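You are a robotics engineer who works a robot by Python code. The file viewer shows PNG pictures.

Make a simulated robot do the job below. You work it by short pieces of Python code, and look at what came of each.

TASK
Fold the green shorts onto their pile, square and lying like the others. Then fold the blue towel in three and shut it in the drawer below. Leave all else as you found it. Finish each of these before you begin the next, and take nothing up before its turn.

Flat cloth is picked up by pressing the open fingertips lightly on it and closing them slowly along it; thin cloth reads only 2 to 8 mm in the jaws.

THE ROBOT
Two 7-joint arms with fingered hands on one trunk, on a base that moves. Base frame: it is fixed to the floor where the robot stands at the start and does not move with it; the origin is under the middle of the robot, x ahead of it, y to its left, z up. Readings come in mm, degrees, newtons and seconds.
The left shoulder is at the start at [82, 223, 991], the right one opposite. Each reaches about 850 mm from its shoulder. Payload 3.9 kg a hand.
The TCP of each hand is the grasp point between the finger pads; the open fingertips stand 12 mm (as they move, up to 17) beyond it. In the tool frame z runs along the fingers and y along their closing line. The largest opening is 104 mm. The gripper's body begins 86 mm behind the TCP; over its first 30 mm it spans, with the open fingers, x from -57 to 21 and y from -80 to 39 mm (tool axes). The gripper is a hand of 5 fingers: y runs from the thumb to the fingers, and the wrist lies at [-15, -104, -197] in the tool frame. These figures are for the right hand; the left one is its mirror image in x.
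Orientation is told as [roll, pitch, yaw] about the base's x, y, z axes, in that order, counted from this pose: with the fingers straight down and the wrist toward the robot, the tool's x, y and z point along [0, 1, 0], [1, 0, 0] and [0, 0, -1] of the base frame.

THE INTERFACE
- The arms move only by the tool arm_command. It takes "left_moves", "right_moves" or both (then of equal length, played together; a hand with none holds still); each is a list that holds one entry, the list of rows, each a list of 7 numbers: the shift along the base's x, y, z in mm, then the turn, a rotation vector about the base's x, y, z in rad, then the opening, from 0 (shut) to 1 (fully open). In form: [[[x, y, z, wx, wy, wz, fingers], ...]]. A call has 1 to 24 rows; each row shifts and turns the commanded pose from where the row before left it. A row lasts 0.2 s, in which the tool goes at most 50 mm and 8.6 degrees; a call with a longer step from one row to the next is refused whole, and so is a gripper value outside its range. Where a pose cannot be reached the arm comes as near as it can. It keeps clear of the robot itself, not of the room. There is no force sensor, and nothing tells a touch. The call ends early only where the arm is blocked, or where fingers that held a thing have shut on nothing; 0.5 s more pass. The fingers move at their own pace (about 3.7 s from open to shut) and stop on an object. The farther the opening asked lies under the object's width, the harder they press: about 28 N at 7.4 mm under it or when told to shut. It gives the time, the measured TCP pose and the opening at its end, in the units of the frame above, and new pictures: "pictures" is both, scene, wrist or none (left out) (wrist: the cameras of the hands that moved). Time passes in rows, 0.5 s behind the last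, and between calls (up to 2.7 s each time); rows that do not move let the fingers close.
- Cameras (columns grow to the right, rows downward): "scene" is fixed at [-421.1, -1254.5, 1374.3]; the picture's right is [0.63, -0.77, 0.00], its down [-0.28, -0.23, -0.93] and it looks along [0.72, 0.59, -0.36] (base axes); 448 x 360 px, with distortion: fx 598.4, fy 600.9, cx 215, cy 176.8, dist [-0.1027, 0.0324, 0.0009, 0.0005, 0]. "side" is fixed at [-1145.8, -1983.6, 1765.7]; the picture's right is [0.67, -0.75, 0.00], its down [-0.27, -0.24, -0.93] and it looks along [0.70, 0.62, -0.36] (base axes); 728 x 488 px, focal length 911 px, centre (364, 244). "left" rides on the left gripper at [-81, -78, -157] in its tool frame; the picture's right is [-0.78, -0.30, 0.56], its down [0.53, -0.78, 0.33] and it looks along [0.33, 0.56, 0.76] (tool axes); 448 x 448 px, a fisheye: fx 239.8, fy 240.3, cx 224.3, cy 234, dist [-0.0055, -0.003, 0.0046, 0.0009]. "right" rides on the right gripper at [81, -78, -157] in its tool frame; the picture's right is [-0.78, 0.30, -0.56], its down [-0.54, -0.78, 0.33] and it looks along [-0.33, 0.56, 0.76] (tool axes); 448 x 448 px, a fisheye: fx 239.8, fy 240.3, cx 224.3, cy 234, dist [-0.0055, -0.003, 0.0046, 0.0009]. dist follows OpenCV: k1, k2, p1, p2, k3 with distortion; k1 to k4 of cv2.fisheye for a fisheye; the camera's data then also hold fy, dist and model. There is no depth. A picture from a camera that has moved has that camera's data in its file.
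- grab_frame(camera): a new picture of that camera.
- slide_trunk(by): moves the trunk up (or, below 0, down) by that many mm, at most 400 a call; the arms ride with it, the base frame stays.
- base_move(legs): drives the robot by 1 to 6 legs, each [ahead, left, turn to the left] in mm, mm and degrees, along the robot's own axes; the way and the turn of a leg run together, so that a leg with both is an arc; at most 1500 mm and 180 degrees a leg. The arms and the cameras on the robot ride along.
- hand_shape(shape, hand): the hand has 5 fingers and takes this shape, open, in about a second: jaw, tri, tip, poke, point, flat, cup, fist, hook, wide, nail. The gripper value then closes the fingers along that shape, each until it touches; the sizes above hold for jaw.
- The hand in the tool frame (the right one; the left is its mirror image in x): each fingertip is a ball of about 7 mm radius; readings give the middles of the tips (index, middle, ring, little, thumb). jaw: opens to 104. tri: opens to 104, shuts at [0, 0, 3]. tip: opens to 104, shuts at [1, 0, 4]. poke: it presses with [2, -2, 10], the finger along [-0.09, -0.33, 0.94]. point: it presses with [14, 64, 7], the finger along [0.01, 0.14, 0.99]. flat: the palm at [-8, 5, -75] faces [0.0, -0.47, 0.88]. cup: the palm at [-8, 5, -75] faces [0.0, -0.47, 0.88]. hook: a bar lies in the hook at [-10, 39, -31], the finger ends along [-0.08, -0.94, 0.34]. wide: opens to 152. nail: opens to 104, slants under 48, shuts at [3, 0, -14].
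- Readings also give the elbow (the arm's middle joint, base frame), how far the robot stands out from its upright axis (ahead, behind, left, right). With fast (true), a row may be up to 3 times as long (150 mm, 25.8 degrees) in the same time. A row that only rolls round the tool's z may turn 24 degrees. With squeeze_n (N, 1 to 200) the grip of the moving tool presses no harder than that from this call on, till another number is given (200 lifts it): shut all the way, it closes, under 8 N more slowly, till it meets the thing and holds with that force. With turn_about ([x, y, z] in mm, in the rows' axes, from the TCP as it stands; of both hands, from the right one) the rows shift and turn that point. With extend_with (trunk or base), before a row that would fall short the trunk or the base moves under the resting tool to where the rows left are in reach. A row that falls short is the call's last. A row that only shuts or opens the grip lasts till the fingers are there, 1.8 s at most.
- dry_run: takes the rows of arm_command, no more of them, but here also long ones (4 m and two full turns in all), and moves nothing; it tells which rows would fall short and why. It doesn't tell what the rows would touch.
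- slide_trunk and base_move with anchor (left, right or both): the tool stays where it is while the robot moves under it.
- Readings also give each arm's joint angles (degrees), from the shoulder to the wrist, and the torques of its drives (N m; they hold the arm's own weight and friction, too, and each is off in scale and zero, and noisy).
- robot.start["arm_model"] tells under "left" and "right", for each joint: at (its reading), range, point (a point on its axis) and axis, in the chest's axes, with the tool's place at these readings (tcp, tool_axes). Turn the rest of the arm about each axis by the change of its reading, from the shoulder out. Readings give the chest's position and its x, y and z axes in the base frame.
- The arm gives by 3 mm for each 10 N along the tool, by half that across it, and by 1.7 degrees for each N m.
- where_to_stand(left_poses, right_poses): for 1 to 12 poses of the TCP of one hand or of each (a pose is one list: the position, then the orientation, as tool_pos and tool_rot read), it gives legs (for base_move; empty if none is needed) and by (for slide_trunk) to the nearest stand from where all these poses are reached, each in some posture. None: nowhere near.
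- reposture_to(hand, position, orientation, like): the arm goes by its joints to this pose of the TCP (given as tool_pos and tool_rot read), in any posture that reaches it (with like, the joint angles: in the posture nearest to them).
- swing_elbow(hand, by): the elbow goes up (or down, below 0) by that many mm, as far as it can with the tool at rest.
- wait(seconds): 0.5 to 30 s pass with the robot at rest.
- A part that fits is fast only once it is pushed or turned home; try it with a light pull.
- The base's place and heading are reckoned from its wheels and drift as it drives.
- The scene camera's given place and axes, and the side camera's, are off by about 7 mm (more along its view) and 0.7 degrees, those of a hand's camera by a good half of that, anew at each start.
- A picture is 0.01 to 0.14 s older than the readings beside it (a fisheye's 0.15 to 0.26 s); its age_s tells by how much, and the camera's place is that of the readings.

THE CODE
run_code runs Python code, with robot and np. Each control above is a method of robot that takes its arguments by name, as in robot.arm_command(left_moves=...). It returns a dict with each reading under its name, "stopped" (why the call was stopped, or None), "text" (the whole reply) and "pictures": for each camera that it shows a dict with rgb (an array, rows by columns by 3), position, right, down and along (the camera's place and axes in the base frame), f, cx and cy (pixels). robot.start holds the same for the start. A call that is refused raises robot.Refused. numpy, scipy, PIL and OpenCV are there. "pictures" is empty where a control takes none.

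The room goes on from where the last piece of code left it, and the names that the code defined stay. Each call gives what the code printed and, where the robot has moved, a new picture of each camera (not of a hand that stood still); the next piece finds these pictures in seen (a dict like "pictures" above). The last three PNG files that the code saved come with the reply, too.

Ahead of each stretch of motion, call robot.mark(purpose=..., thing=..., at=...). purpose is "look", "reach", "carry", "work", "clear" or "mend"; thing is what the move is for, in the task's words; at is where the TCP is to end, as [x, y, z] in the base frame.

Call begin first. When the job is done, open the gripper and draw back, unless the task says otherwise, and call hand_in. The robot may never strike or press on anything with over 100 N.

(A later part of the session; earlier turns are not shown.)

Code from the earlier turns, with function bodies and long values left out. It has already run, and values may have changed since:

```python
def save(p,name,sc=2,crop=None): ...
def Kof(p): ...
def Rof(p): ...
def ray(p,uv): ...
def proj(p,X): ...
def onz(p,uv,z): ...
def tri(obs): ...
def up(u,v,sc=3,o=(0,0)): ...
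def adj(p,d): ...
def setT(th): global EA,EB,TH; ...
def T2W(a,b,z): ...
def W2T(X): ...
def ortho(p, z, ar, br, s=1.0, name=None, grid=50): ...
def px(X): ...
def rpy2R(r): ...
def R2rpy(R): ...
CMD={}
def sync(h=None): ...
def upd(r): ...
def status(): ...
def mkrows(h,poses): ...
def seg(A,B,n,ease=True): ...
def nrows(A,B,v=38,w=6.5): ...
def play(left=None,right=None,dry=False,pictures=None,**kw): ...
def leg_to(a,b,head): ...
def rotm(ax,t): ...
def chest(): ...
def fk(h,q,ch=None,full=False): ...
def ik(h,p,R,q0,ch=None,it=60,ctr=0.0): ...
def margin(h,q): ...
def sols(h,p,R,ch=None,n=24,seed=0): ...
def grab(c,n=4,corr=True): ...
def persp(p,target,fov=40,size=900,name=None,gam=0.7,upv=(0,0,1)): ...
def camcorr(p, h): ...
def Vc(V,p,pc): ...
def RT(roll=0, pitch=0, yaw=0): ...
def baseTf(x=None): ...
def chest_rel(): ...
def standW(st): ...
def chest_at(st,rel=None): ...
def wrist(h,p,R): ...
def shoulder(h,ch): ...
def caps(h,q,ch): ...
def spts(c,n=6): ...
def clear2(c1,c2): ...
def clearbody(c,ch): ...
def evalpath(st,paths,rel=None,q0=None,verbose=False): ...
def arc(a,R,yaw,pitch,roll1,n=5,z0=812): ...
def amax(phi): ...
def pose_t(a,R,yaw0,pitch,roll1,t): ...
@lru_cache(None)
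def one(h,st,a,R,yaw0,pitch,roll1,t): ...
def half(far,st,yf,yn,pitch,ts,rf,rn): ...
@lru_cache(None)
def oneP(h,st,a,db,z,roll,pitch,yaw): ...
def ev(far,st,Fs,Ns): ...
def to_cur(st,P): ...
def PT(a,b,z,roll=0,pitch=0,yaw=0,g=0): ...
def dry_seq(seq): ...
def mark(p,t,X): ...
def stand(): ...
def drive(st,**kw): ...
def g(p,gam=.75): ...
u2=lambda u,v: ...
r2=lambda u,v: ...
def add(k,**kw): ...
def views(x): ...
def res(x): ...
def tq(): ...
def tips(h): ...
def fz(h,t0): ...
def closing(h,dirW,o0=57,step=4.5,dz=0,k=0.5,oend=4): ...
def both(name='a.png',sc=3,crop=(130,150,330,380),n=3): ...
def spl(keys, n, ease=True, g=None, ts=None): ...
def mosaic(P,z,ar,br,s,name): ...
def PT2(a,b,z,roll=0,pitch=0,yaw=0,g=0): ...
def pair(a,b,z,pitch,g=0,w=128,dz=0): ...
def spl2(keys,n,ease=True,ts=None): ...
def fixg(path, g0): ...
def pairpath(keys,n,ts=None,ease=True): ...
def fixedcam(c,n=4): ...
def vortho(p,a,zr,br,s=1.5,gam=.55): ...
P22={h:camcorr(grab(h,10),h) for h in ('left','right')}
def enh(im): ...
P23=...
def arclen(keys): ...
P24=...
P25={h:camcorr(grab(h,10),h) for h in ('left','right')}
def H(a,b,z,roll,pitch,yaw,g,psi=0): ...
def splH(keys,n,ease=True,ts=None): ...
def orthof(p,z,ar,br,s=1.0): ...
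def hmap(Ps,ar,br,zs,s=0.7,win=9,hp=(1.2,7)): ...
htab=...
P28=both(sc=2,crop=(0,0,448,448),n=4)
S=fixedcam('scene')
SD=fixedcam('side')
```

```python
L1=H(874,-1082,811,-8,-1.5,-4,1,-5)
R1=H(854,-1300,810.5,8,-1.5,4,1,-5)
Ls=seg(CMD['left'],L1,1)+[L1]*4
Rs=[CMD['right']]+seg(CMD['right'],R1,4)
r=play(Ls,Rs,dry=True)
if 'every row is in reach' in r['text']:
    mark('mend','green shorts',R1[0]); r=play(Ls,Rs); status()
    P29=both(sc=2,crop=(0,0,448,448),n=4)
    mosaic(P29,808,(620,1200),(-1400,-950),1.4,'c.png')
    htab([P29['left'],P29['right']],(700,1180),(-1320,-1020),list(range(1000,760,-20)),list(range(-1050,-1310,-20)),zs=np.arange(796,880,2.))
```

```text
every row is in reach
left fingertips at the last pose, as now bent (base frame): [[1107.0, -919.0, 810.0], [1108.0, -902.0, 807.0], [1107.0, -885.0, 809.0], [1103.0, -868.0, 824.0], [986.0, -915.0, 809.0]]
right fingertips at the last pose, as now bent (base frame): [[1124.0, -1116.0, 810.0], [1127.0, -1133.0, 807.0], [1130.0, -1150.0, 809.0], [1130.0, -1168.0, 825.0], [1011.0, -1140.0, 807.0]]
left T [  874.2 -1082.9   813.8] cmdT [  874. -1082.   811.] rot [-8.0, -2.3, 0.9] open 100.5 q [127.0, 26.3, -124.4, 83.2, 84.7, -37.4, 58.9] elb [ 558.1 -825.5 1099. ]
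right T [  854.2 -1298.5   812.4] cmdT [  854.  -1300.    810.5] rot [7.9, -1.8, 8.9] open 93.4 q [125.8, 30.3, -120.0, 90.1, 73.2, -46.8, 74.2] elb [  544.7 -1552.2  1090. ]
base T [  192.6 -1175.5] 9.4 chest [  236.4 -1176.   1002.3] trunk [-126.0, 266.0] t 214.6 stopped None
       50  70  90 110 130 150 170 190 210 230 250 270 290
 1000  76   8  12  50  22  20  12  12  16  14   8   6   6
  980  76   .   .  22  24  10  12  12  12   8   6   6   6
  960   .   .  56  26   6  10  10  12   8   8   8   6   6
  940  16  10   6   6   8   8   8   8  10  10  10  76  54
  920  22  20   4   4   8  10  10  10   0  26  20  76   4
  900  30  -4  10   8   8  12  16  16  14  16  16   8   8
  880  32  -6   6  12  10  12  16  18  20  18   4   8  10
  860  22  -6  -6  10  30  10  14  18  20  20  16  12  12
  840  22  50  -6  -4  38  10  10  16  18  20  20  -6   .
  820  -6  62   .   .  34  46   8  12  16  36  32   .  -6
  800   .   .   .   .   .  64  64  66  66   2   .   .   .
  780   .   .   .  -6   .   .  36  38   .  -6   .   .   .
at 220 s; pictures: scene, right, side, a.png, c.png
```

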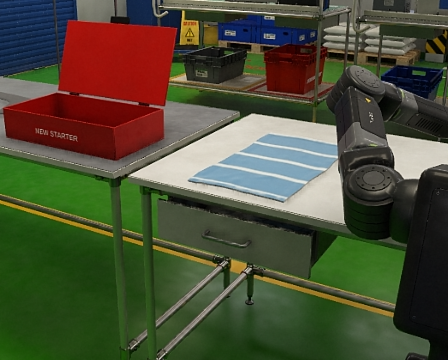

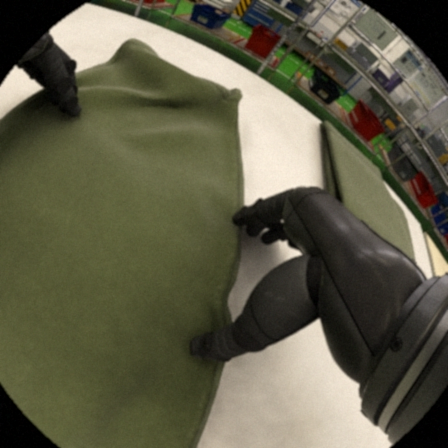

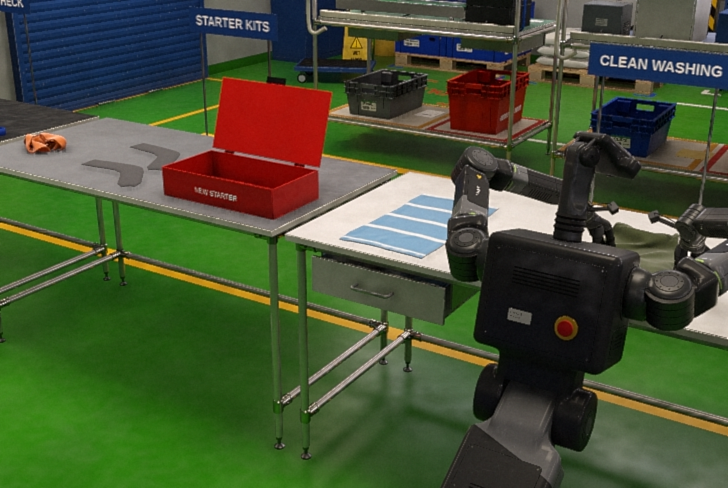

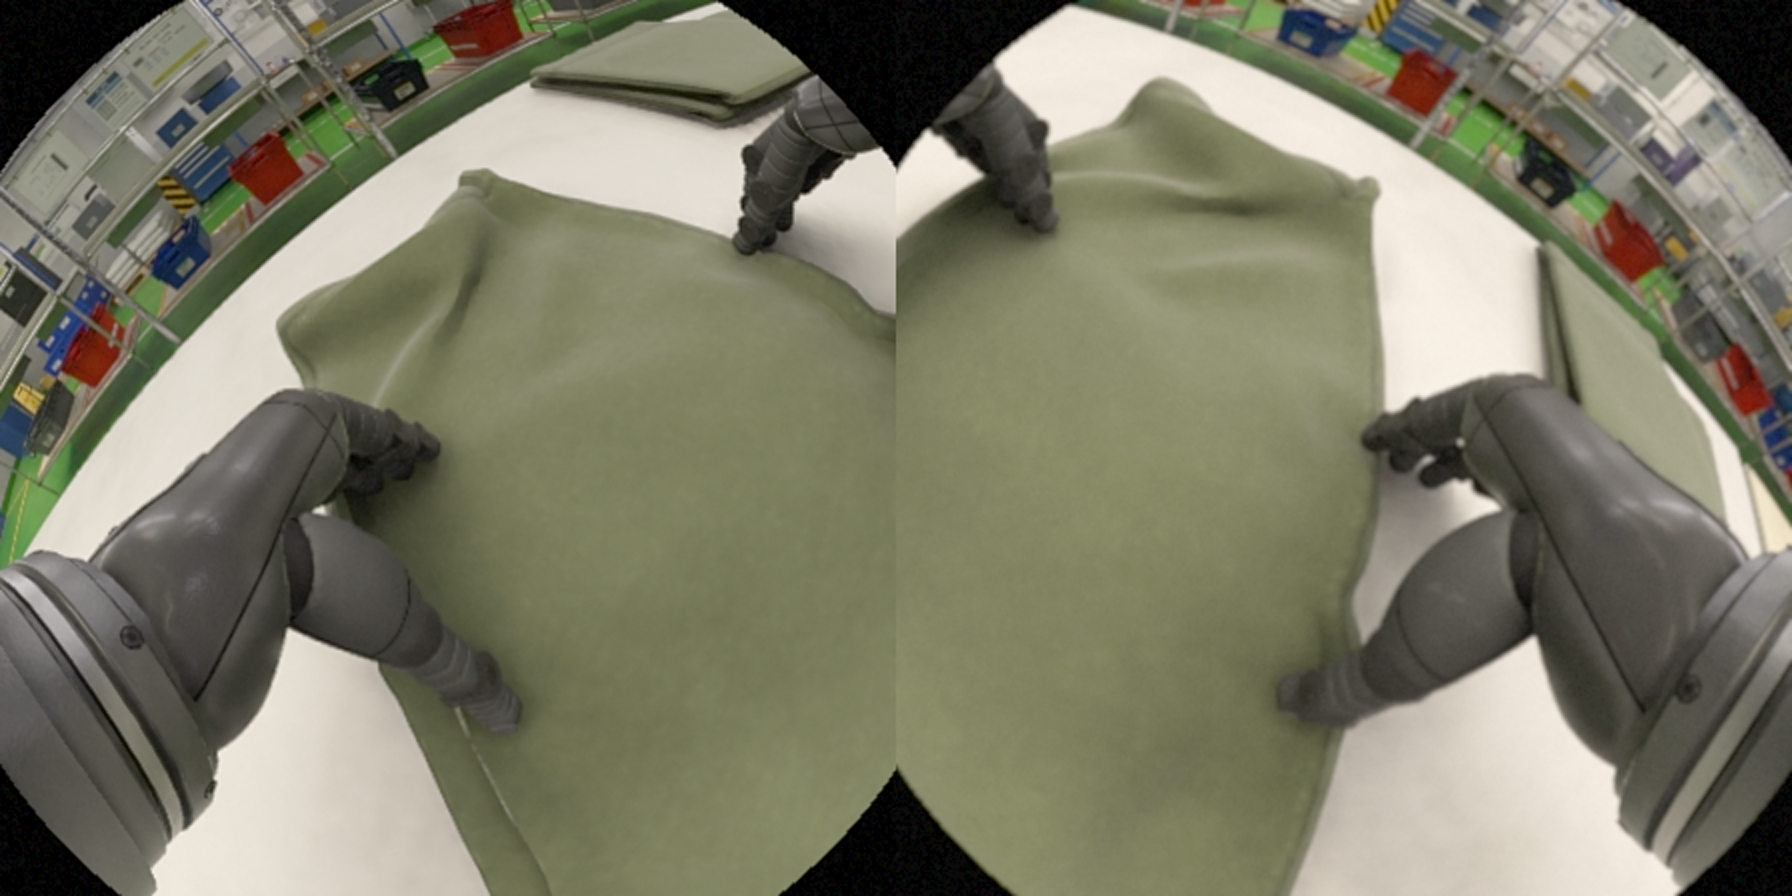

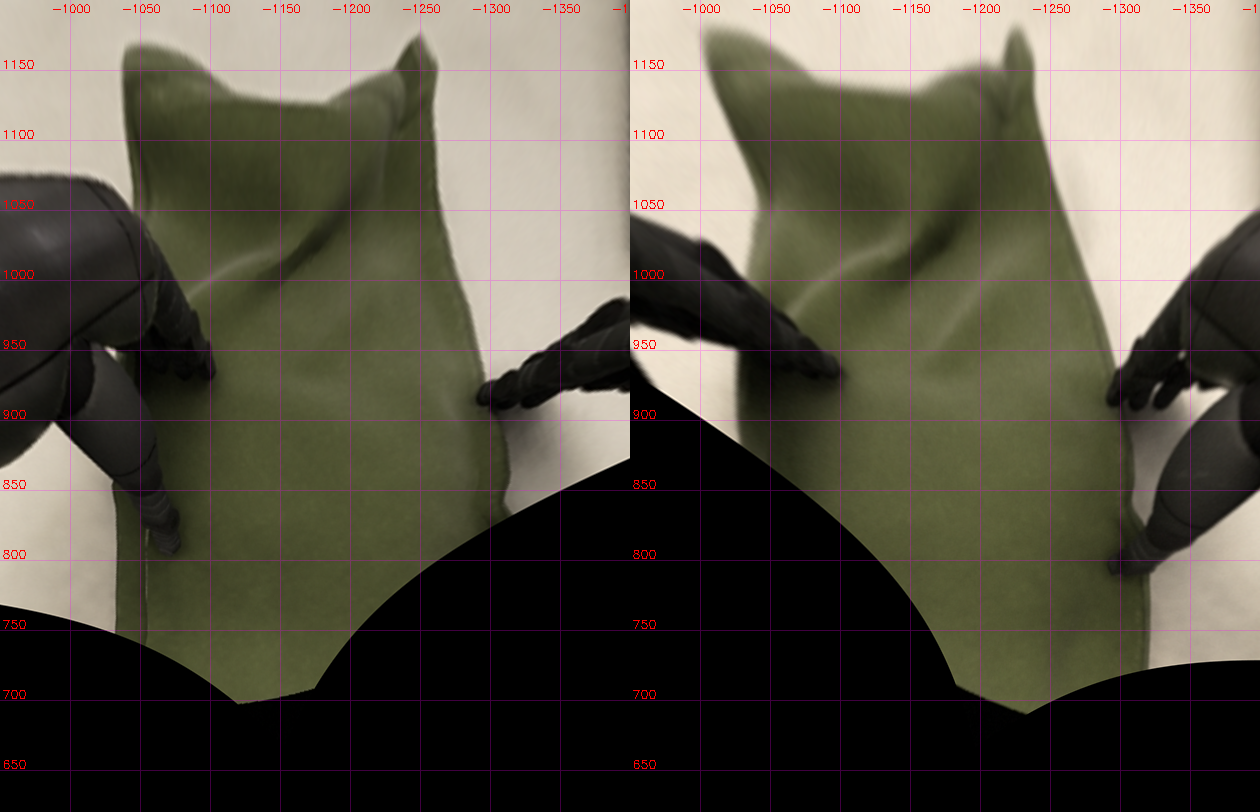

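```python
R2=H(854,-1307,810.5,8,-1.5,12,1,-5)
Rs=seg(CMD['right'],R2,4)
r=play(None,Rs,dry=True)
if 'every row is in reach' in r['text']:
    mark('mend','green shorts',R2[0]); r=play(None,Rs); status()
    P30=both(sc=2,crop=(0,0,448,448),n=4)
    mosaic(P30,808,(620,1200),(-1400,-950),1.4,'c.png')
    htab([P30['left'],P30['right']],(700,1180),(-1320,-1020),list(range(1000,760,-20)),list(range(-1050,-1310,-20)),zs=np.arange(796,880,2.))
```

```text
every row is in reach
right fingertips at the last pose, as now bent (base frame): [[1123.0, -1115.0, 811.0], [1128.0, -1132.0, 809.0], [1133.0, -1148.0, 810.0], [1135.0, -1166.0, 827.0], [1015.0, -1153.0, 805.0]]
left T [  874.3 -1082.8   813.9] cmdT [  874. -1082.   811.] rot [-8.0, -2.3, 1.0] open 101.7 q [127.0, 26.3, -124.5, 83.2, 84.5, -37.4, 59.1] elb [ 558.1 -825.5 1099. ]
right T [  854.  -1304.1   813.3] cmdT [  854.  -1307.    810.5] rot [7.8, -2.9, 16.6] open 92.7 q [125.0, 33.2, -119.2, 89.9, 76.0, -42.1, 63.0] elb [  538.2 -1566.3  1084. ]
base T [  192.6 -1175.5] 9.4 chest [  236.3 -1175.9  1002.3] trunk [-126.0, 266.0] t 223.9 stopped None
       50  70  90 110 130 150 170 190 210 230 250 270 290
 1000   8   8  12  18  22  20  10  10  14  12   8   6   6
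  980  76   .  48  20   8   8  10  12  14   8   6   6   6
  960  -4   .  54  22   8  10   8   8   6   6   6   6   8
  940  16   4   4   4   6   6   4   6   8   8  10  76  60
  920  22  24   4   4   6   6   8   8  10  14  16   6   4
  900  30   0   6   8   8   8  14  14  14  16  16   8  -2
  880  34  -6   4  10  10  10  14  16  18  18  18   8   8
  860   .  -4   4  10  32   8  10  16  18  20  18  12  10
  840   .   .   2  16  36   8  10  14  16  18  20  64   .
  820  10  26  62  10  50  54  10  12  14  18  24   .   .
  800   .  50  76   .   .  76  76  66  62  28  26   .   .
  780   .   .   .   .   .   .  34  34   .   .   .   .   .
at 229 s; pictures: scene, right, side, a.png, c.png
```

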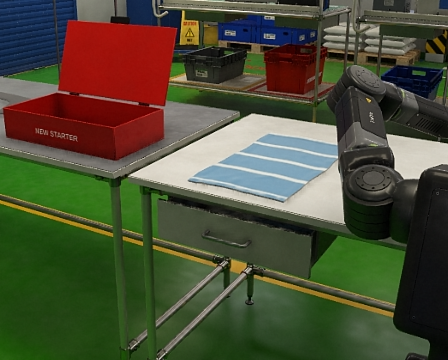

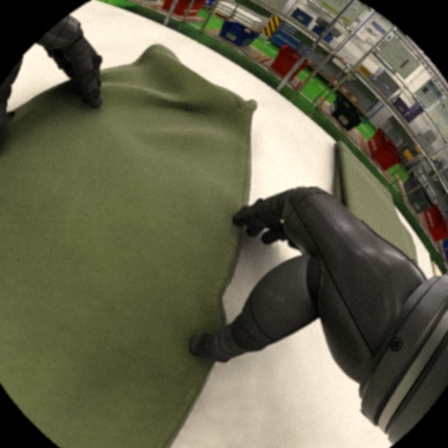

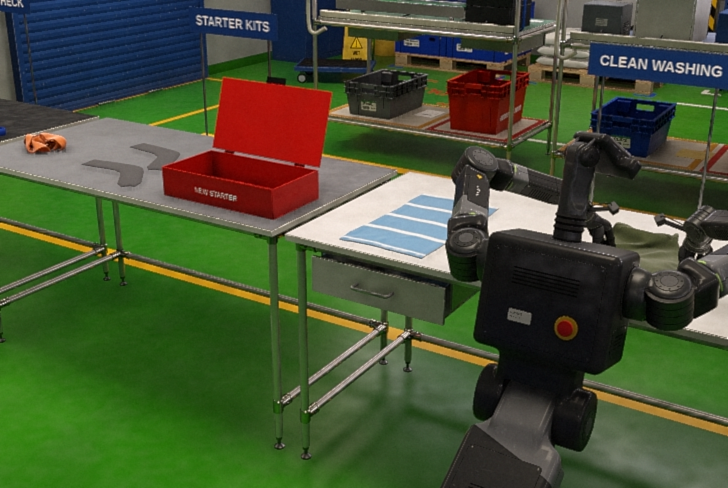

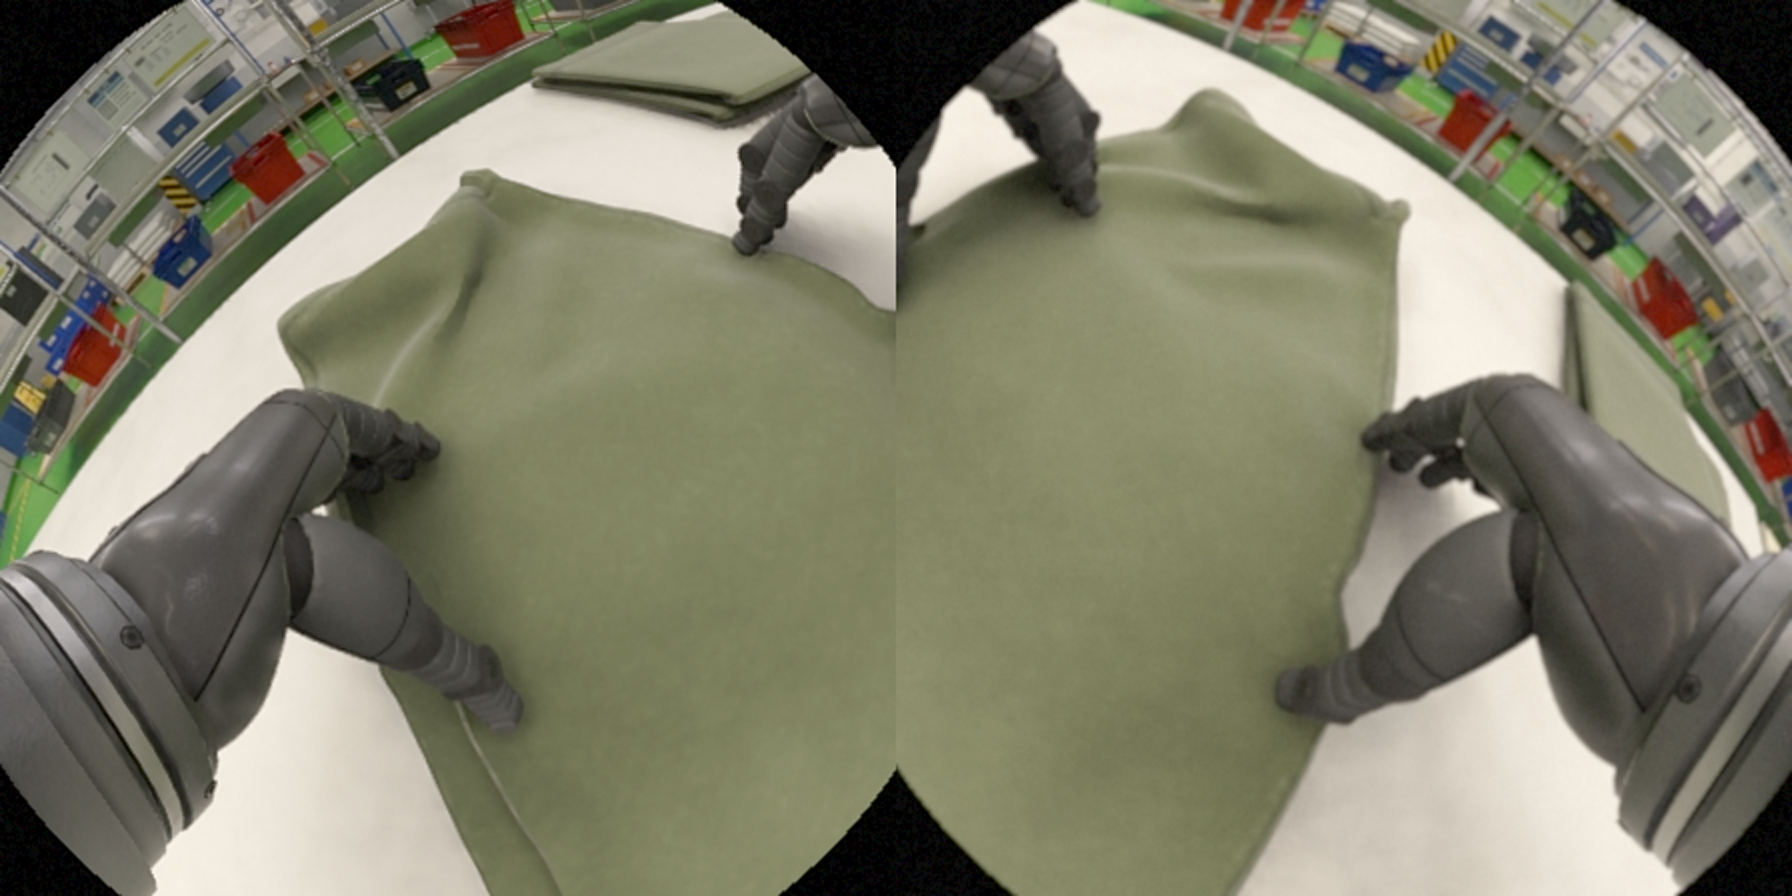

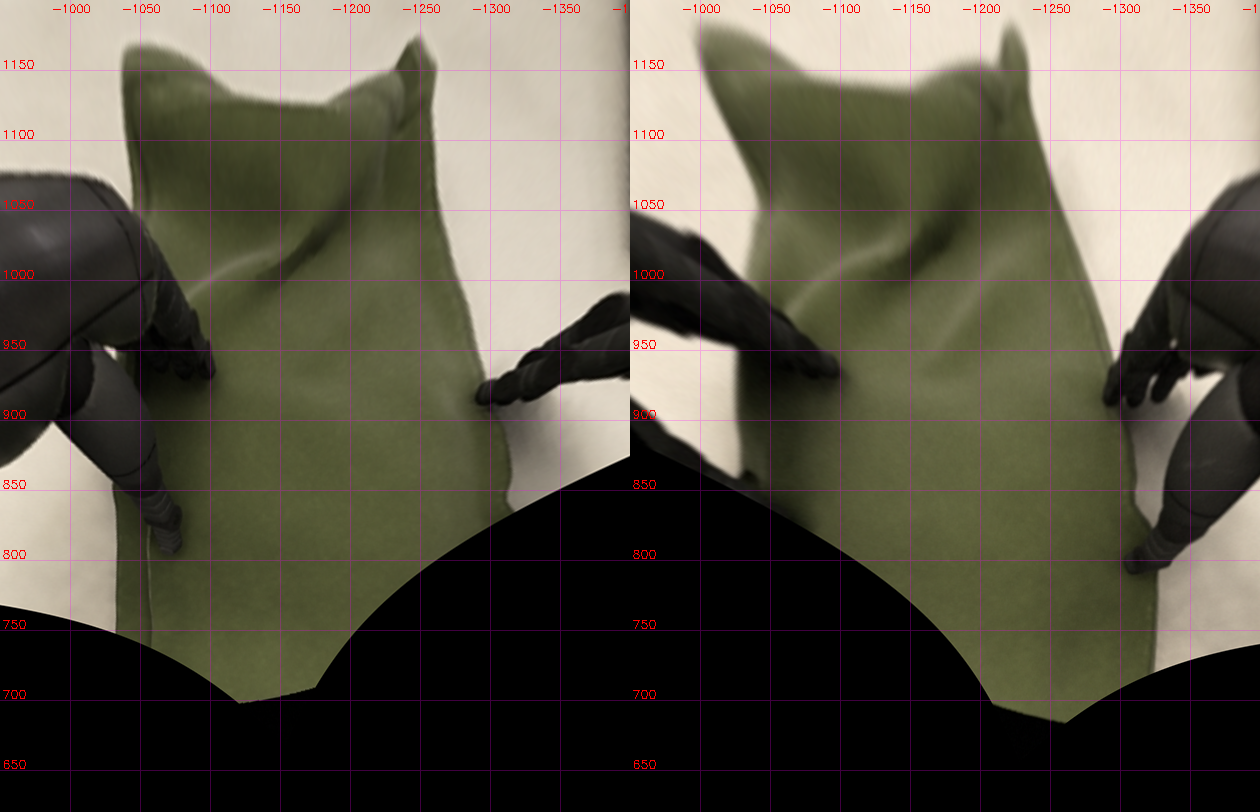

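```python
names=sorted([k for k in globals() if k.startswith('P') and k[1:].rstrip('abcdefg').isdigit()],key=lambda s:int(s[1:].rstrip('abcdefg')))
for k in names:
    P=globals()[k]
    if isinstance(P,dict) and 'left' in P:
        print(k,[ (h,W2T(P[h]['position']).round().tolist(), W2T(P[h]['along']*100).round().tolist()) for h in ('left','right') if h in P])
```

```text
P0 [('left', [420.0, -223.0, 1138.0], [60.0, 23.0, -76.0]), ('right', [252.0, -423.0, 956.0], [49.0, -42.0, -76.0])]
P1 [('left', [816.0, -1173.0, 1138.0], [55.0, 34.0, -76.0]), ('right', [840.0, -1324.0, 1172.0], [79.0, -32.0, -53.0])]
P2 [('left', [863.0, -1090.0, 1139.0], [45.0, 47.0, -76.0]), ('right', [924.0, -1231.0, 1173.0], [84.0, -12.0, -53.0])]
P3 [('left', [613.0, -672.0, 1023.0], [34.0, -56.0, -76.0]), ('right', [988.0, -950.0, 998.0], [51.0, 55.0, -66.0])]
P4 [('left', [606.0, -707.0, 973.0], [33.0, -56.0, -76.0]), ('right', [994.0, -983.0, 943.0], [50.0, 56.0, -66.0])]
P5 [('left', [608.0, -880.0, 1157.0], [32.0, -42.0, -85.0]), ('right', [991.0, -1031.0, 1008.0], [50.0, 62.0, -61.0])]
P6 [('left', [610.0, -1104.0, 1216.0], [32.0, -39.0, -86.0]), ('right', [987.0, -1242.0, 1026.0], [50.0, 63.0, -59.0])]
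P7 [('left', [605.0, -1301.0, 1026.0], [33.0, -14.0, -93.0]), ('right', [993.0, -1334.0, 927.0], [50.0, 78.0, -37.0])]
P8 [('left', [604.0, -1024.0, 1199.0], [32.0, -39.0, -86.0]), ('right', [976.0, -1192.0, 1024.0], [57.0, 69.0, -45.0])]
P9 [('left', [604.0, -1017.0, 1253.0], [32.0, -39.0, -86.0]), ('right', [969.0, -1180.0, 1052.0], [59.0, 68.0, -44.0])]
P10 [('left', [601.0, -1327.0, 1017.0], [33.0, -11.0, -94.0]), ('right', [992.0, -1338.0, 912.0], [51.0, 80.0, -33.0])]
P11 [('left', [601.0, -1382.0, 1007.0], [33.0, 9.0, -94.0]), ('right', [997.0, -1368.0, 885.0], [48.0, 86.0, -17.0])]
P12 [('left', [604.0, -1332.0, 1040.0], [42.0, -50.0, -76.0]), ('right', [964.0, -1384.0, 1020.0], [56.0, 52.0, -64.0])]
P13 [('left', [774.0, -1157.0, 1034.0], [61.0, 16.0, -78.0]), ('right', [776.0, -1251.0, 1026.0], [60.0, -16.0, -78.0])]
P14 [('left', [773.0, -1171.0, 980.0], [61.0, 16.0, -77.0]), ('right', [774.0, -1249.0, 972.0], [61.0, -16.0, -78.0])]
P15 [('left', [752.0, -1173.0, 1083.0], [75.0, 17.0, -63.0]), ('right', [756.0, -1246.0, 1076.0], [75.0, -18.0, -64.0])]
P16 [('left', [752.0, -1172.0, 1083.0], [75.0, 17.0, -63.0]), ('right', [760.0, -1248.0, 1018.0], [72.0, -8.0, -69.0])]
P17 [('left', [932.0, -1120.0, 1045.0], [64.0, 3.0, -77.0]), ('right', [933.0, -1184.0, 1039.0], [63.0, -3.0, -77.0])]
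P18 [('left', [940.0, -1114.0, 982.0], [61.0, 4.0, -79.0]), ('right', [941.0, -1176.0, 974.0], [61.0, -3.0, -79.0])]
P19 [('left', [861.0, -1108.0, 1077.0], [83.0, 3.0, -56.0]), ('right', [866.0, -1182.0, 1070.0], [82.0, -4.0, -57.0])]
P20 [('left', [757.0, -1117.0, 1291.0], [100.0, 3.0, 2.0]), ('right', [764.0, -1187.0, 1292.0], [100.0, -3.0, 2.0])]
P21 [('left', [1044.0, -1536.0, 1241.0], [99.0, 3.0, 13.0]), ('right', [1053.0, -1605.0, 1243.0], [99.0, -4.0, 12.0])]
P22 [('left', [733.0, -1477.0, 1041.0], [76.0, 3.0, -65.0]), ('right', [737.0, -1545.0, 1033.0], [76.0, -4.0, -65.0])]
P23 [('left', [520.0, -1164.0, 1289.0], [100.0, 3.0, -4.0]), ('right', [527.0, -1233.0, 1289.0], [100.0, -4.0, -5.0])]
P24 [('left', [855.0, -1110.0, 926.0], [95.0, 3.0, -31.0]), ('right', [860.0, -1180.0, 920.0], [95.0, -3.0, -32.0])]
P25 [('left', [794.0, -1098.0, 1201.0], [66.0, 3.0, -75.0]), ('right', [796.0, -1262.0, 1193.0], [66.0, -4.0, -75.0])]
P26 [('left', [779.0, -1166.0, 1039.0], [61.0, 12.0, -78.0]), ('right', [774.0, -1225.0, 1031.0], [58.0, -23.0, -78.0])]
P27 [('left', [781.0, -1128.0, 982.0], [62.0, 12.0, -78.0]), ('right', [774.0, -1223.0, 973.0], [58.0, -23.0, -78.0])]
P28 [('left', [781.0, -1128.0, 982.0], [62.0, 12.0, -78.0]), ('right', [774.0, -1224.0, 973.0], [58.0, -23.0, -78.0])]
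P29 [('left', [780.0, -1128.0, 980.0], [62.0, 12.0, -77.0]), ('right', [773.0, -1239.0, 973.0], [57.0, -23.0, -78.0])]
P30 [('left', [780.0, -1129.0, 980.0], [62.0, 13.0, -77.0]), ('right', [763.0, -1256.0, 972.0], [61.0, -15.0, -77.0])]
at 229 s; pictures: none, as the robot has not moved
```

```python
def two(P,gm=.6): return np.concatenate([g(P['left'],gm),g(P['right'],gm)],1)
save(np.concatenate([two(P22),two(P23)],0),'a.png',1.6)
save(np.concatenate([two(P24),two(P25)],0),'b.png',1.6)
mosaic(P25,808,(600,1200),(-1400,-950),1.5,'c.png')
```

```text
at 229 s; pictures: a.png, b.png, c.png
```

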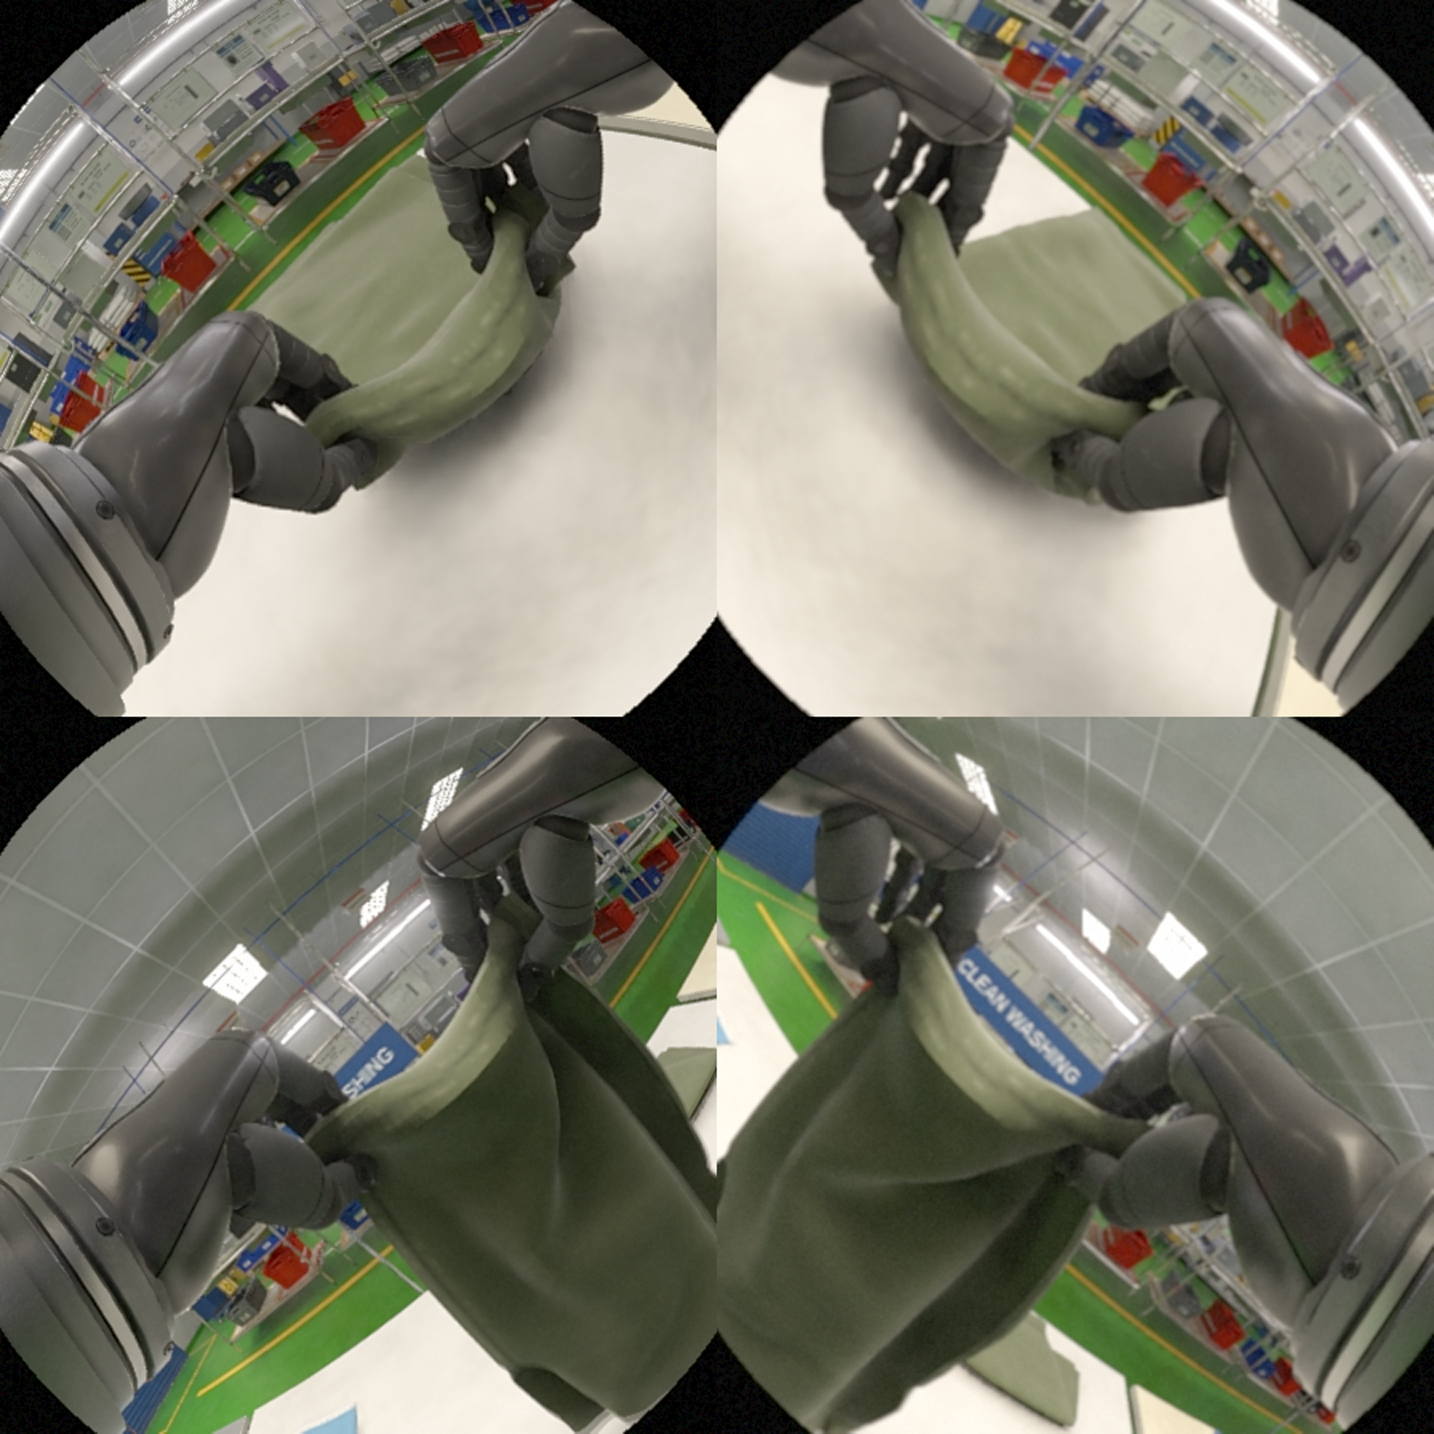

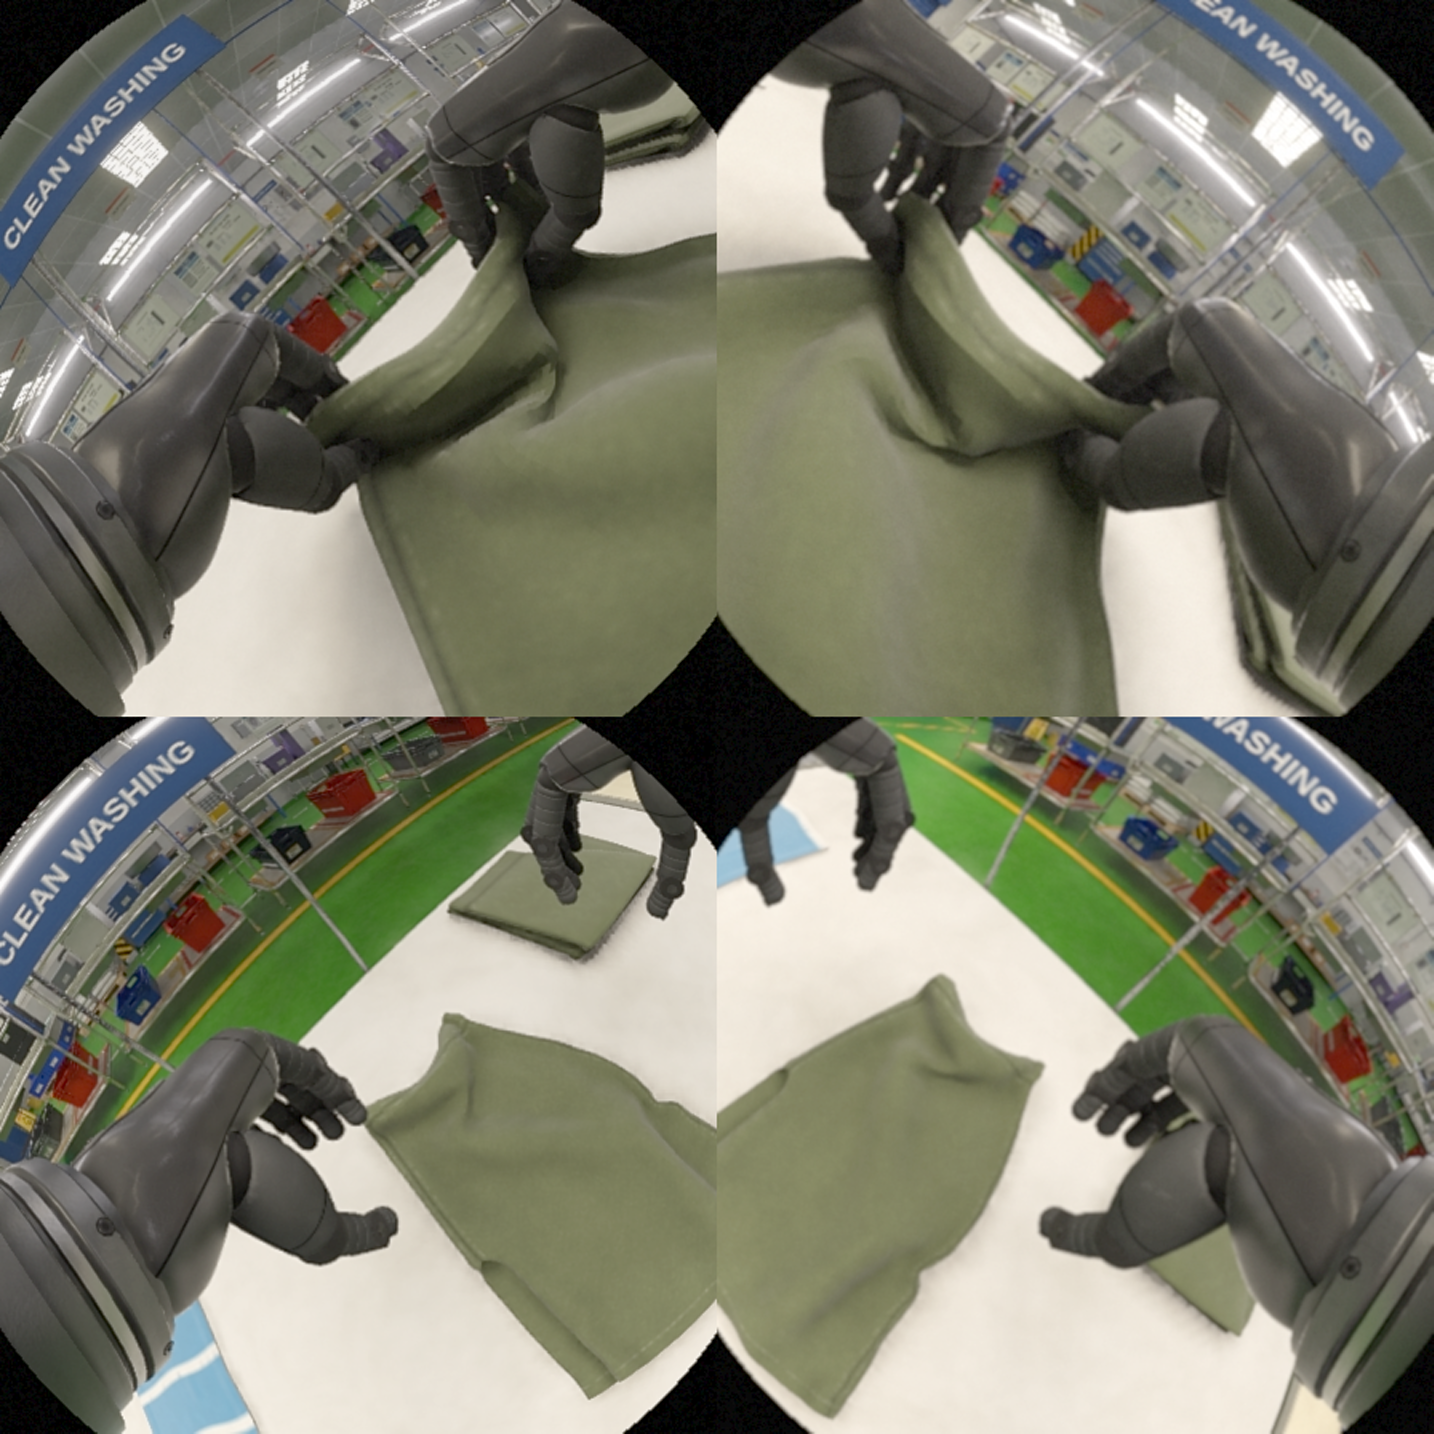

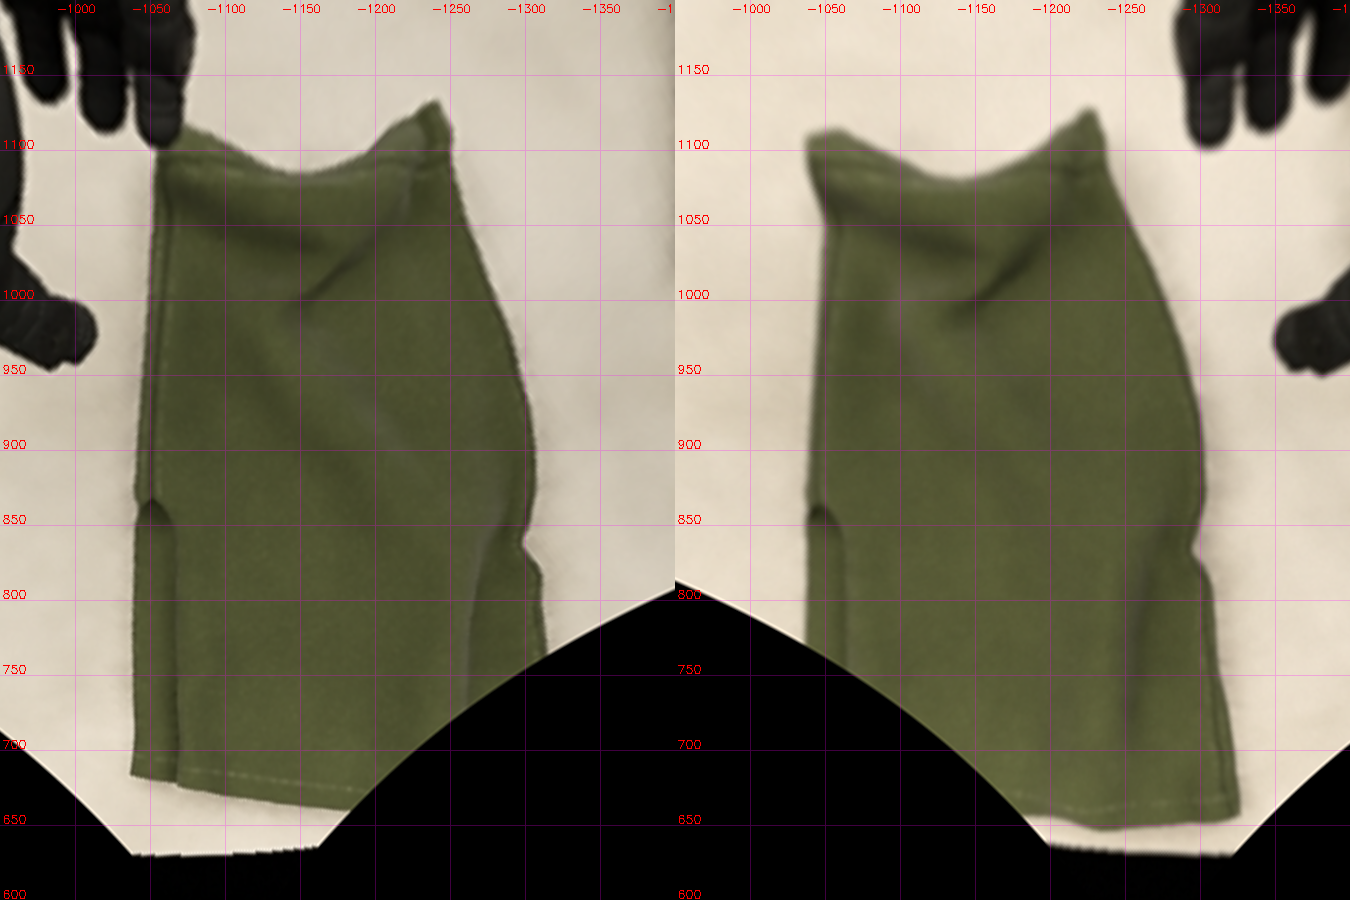

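```python
keys=[(854,-1307,810.5,8,-1.5,12,1,-5),(848,-1307,850,7,-3,14,1,-4),(750,-1290,885,4,-12,30,1,-2),(645,-1265,865,0,-22,45,1,0)]
Rs=splH(keys,9,ts=[0,.2,.6,1])
r=play(None,Rs,dry=True)
p,R,_=Rs[-1]; print('cam',W2T(p+R@np.array([81,-78,-157.])),'wrist',W2T(p+R@np.array([-15,-104,-197.])),'thumb',W2T(p+R@np.array([0,-60,2.])),'idx',W2T(p+R@np.array([6,59,3.])))
```

```text
every row is in reach
right fingertips at the last pose, as now bent (base frame): [[883.0, -1082.0, 876.0], [896.0, -1093.0, 881.0], [908.0, -1102.0, 888.0], [912.0, -1114.0, 909.0], [825.0, -1177.0, 849.0]]
cam [  481.9 -1262.9   968.5] wrist [  512.9 -1349.1  1024.1] thumb [  606.4 -1307.4   847.3] idx [  680.9 -1219.    876.3]
at 232 s; pictures: scene, side
```

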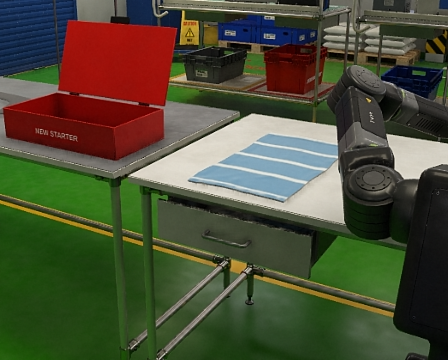

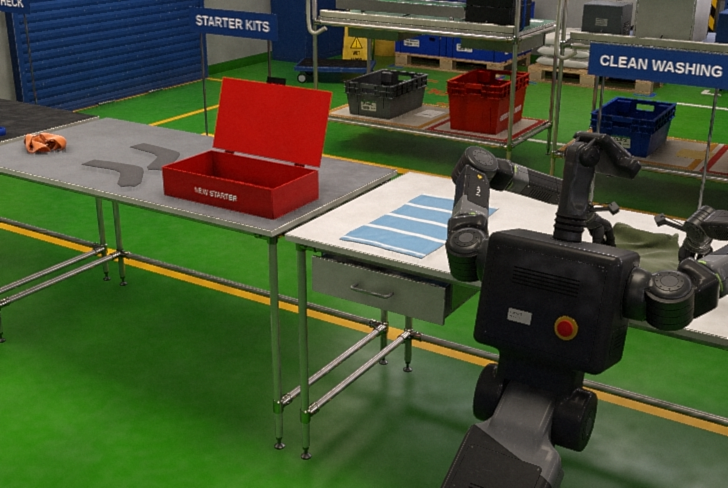

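```python
mark('mend','green shorts',Rs[-1][0]); r=play(None,Rs); status()
P31=both(sc=2,crop=(0,0,448,448),n=6)
persp(P31['right'],T2W(660,-1240,808),fov=50,size=1000,name='b.png',gam=.55)
```

```text
left T [  874.9 -1082.5   813.6] cmdT [  874. -1082.   811.] rot [-7.6, -2.4, 0.9] open 101.7 q [127.2, 26.2, -124.5, 83.2, 84.3, -37.6, 59.0] elb [ 559.  -826.6 1098. ]
right T [  645.2 -1265.1   865.7] cmdT [  645. -1265.   865.] rot [-15.9, -15.5, 57.3] open 103.5 q [137.7, 49.1, -117.4, 141.4, 44.9, -50.3, 63.9] elb [  464.7 -1637.6  1109. ]
base T [  192.6 -1175.5] 9.4 chest [  236.5 -1176.5  1001.4] trunk [-126.0, 266.0] t 235.3 stopped None
at 235 s; pictures: scene, right, side, a.png, b.png
```

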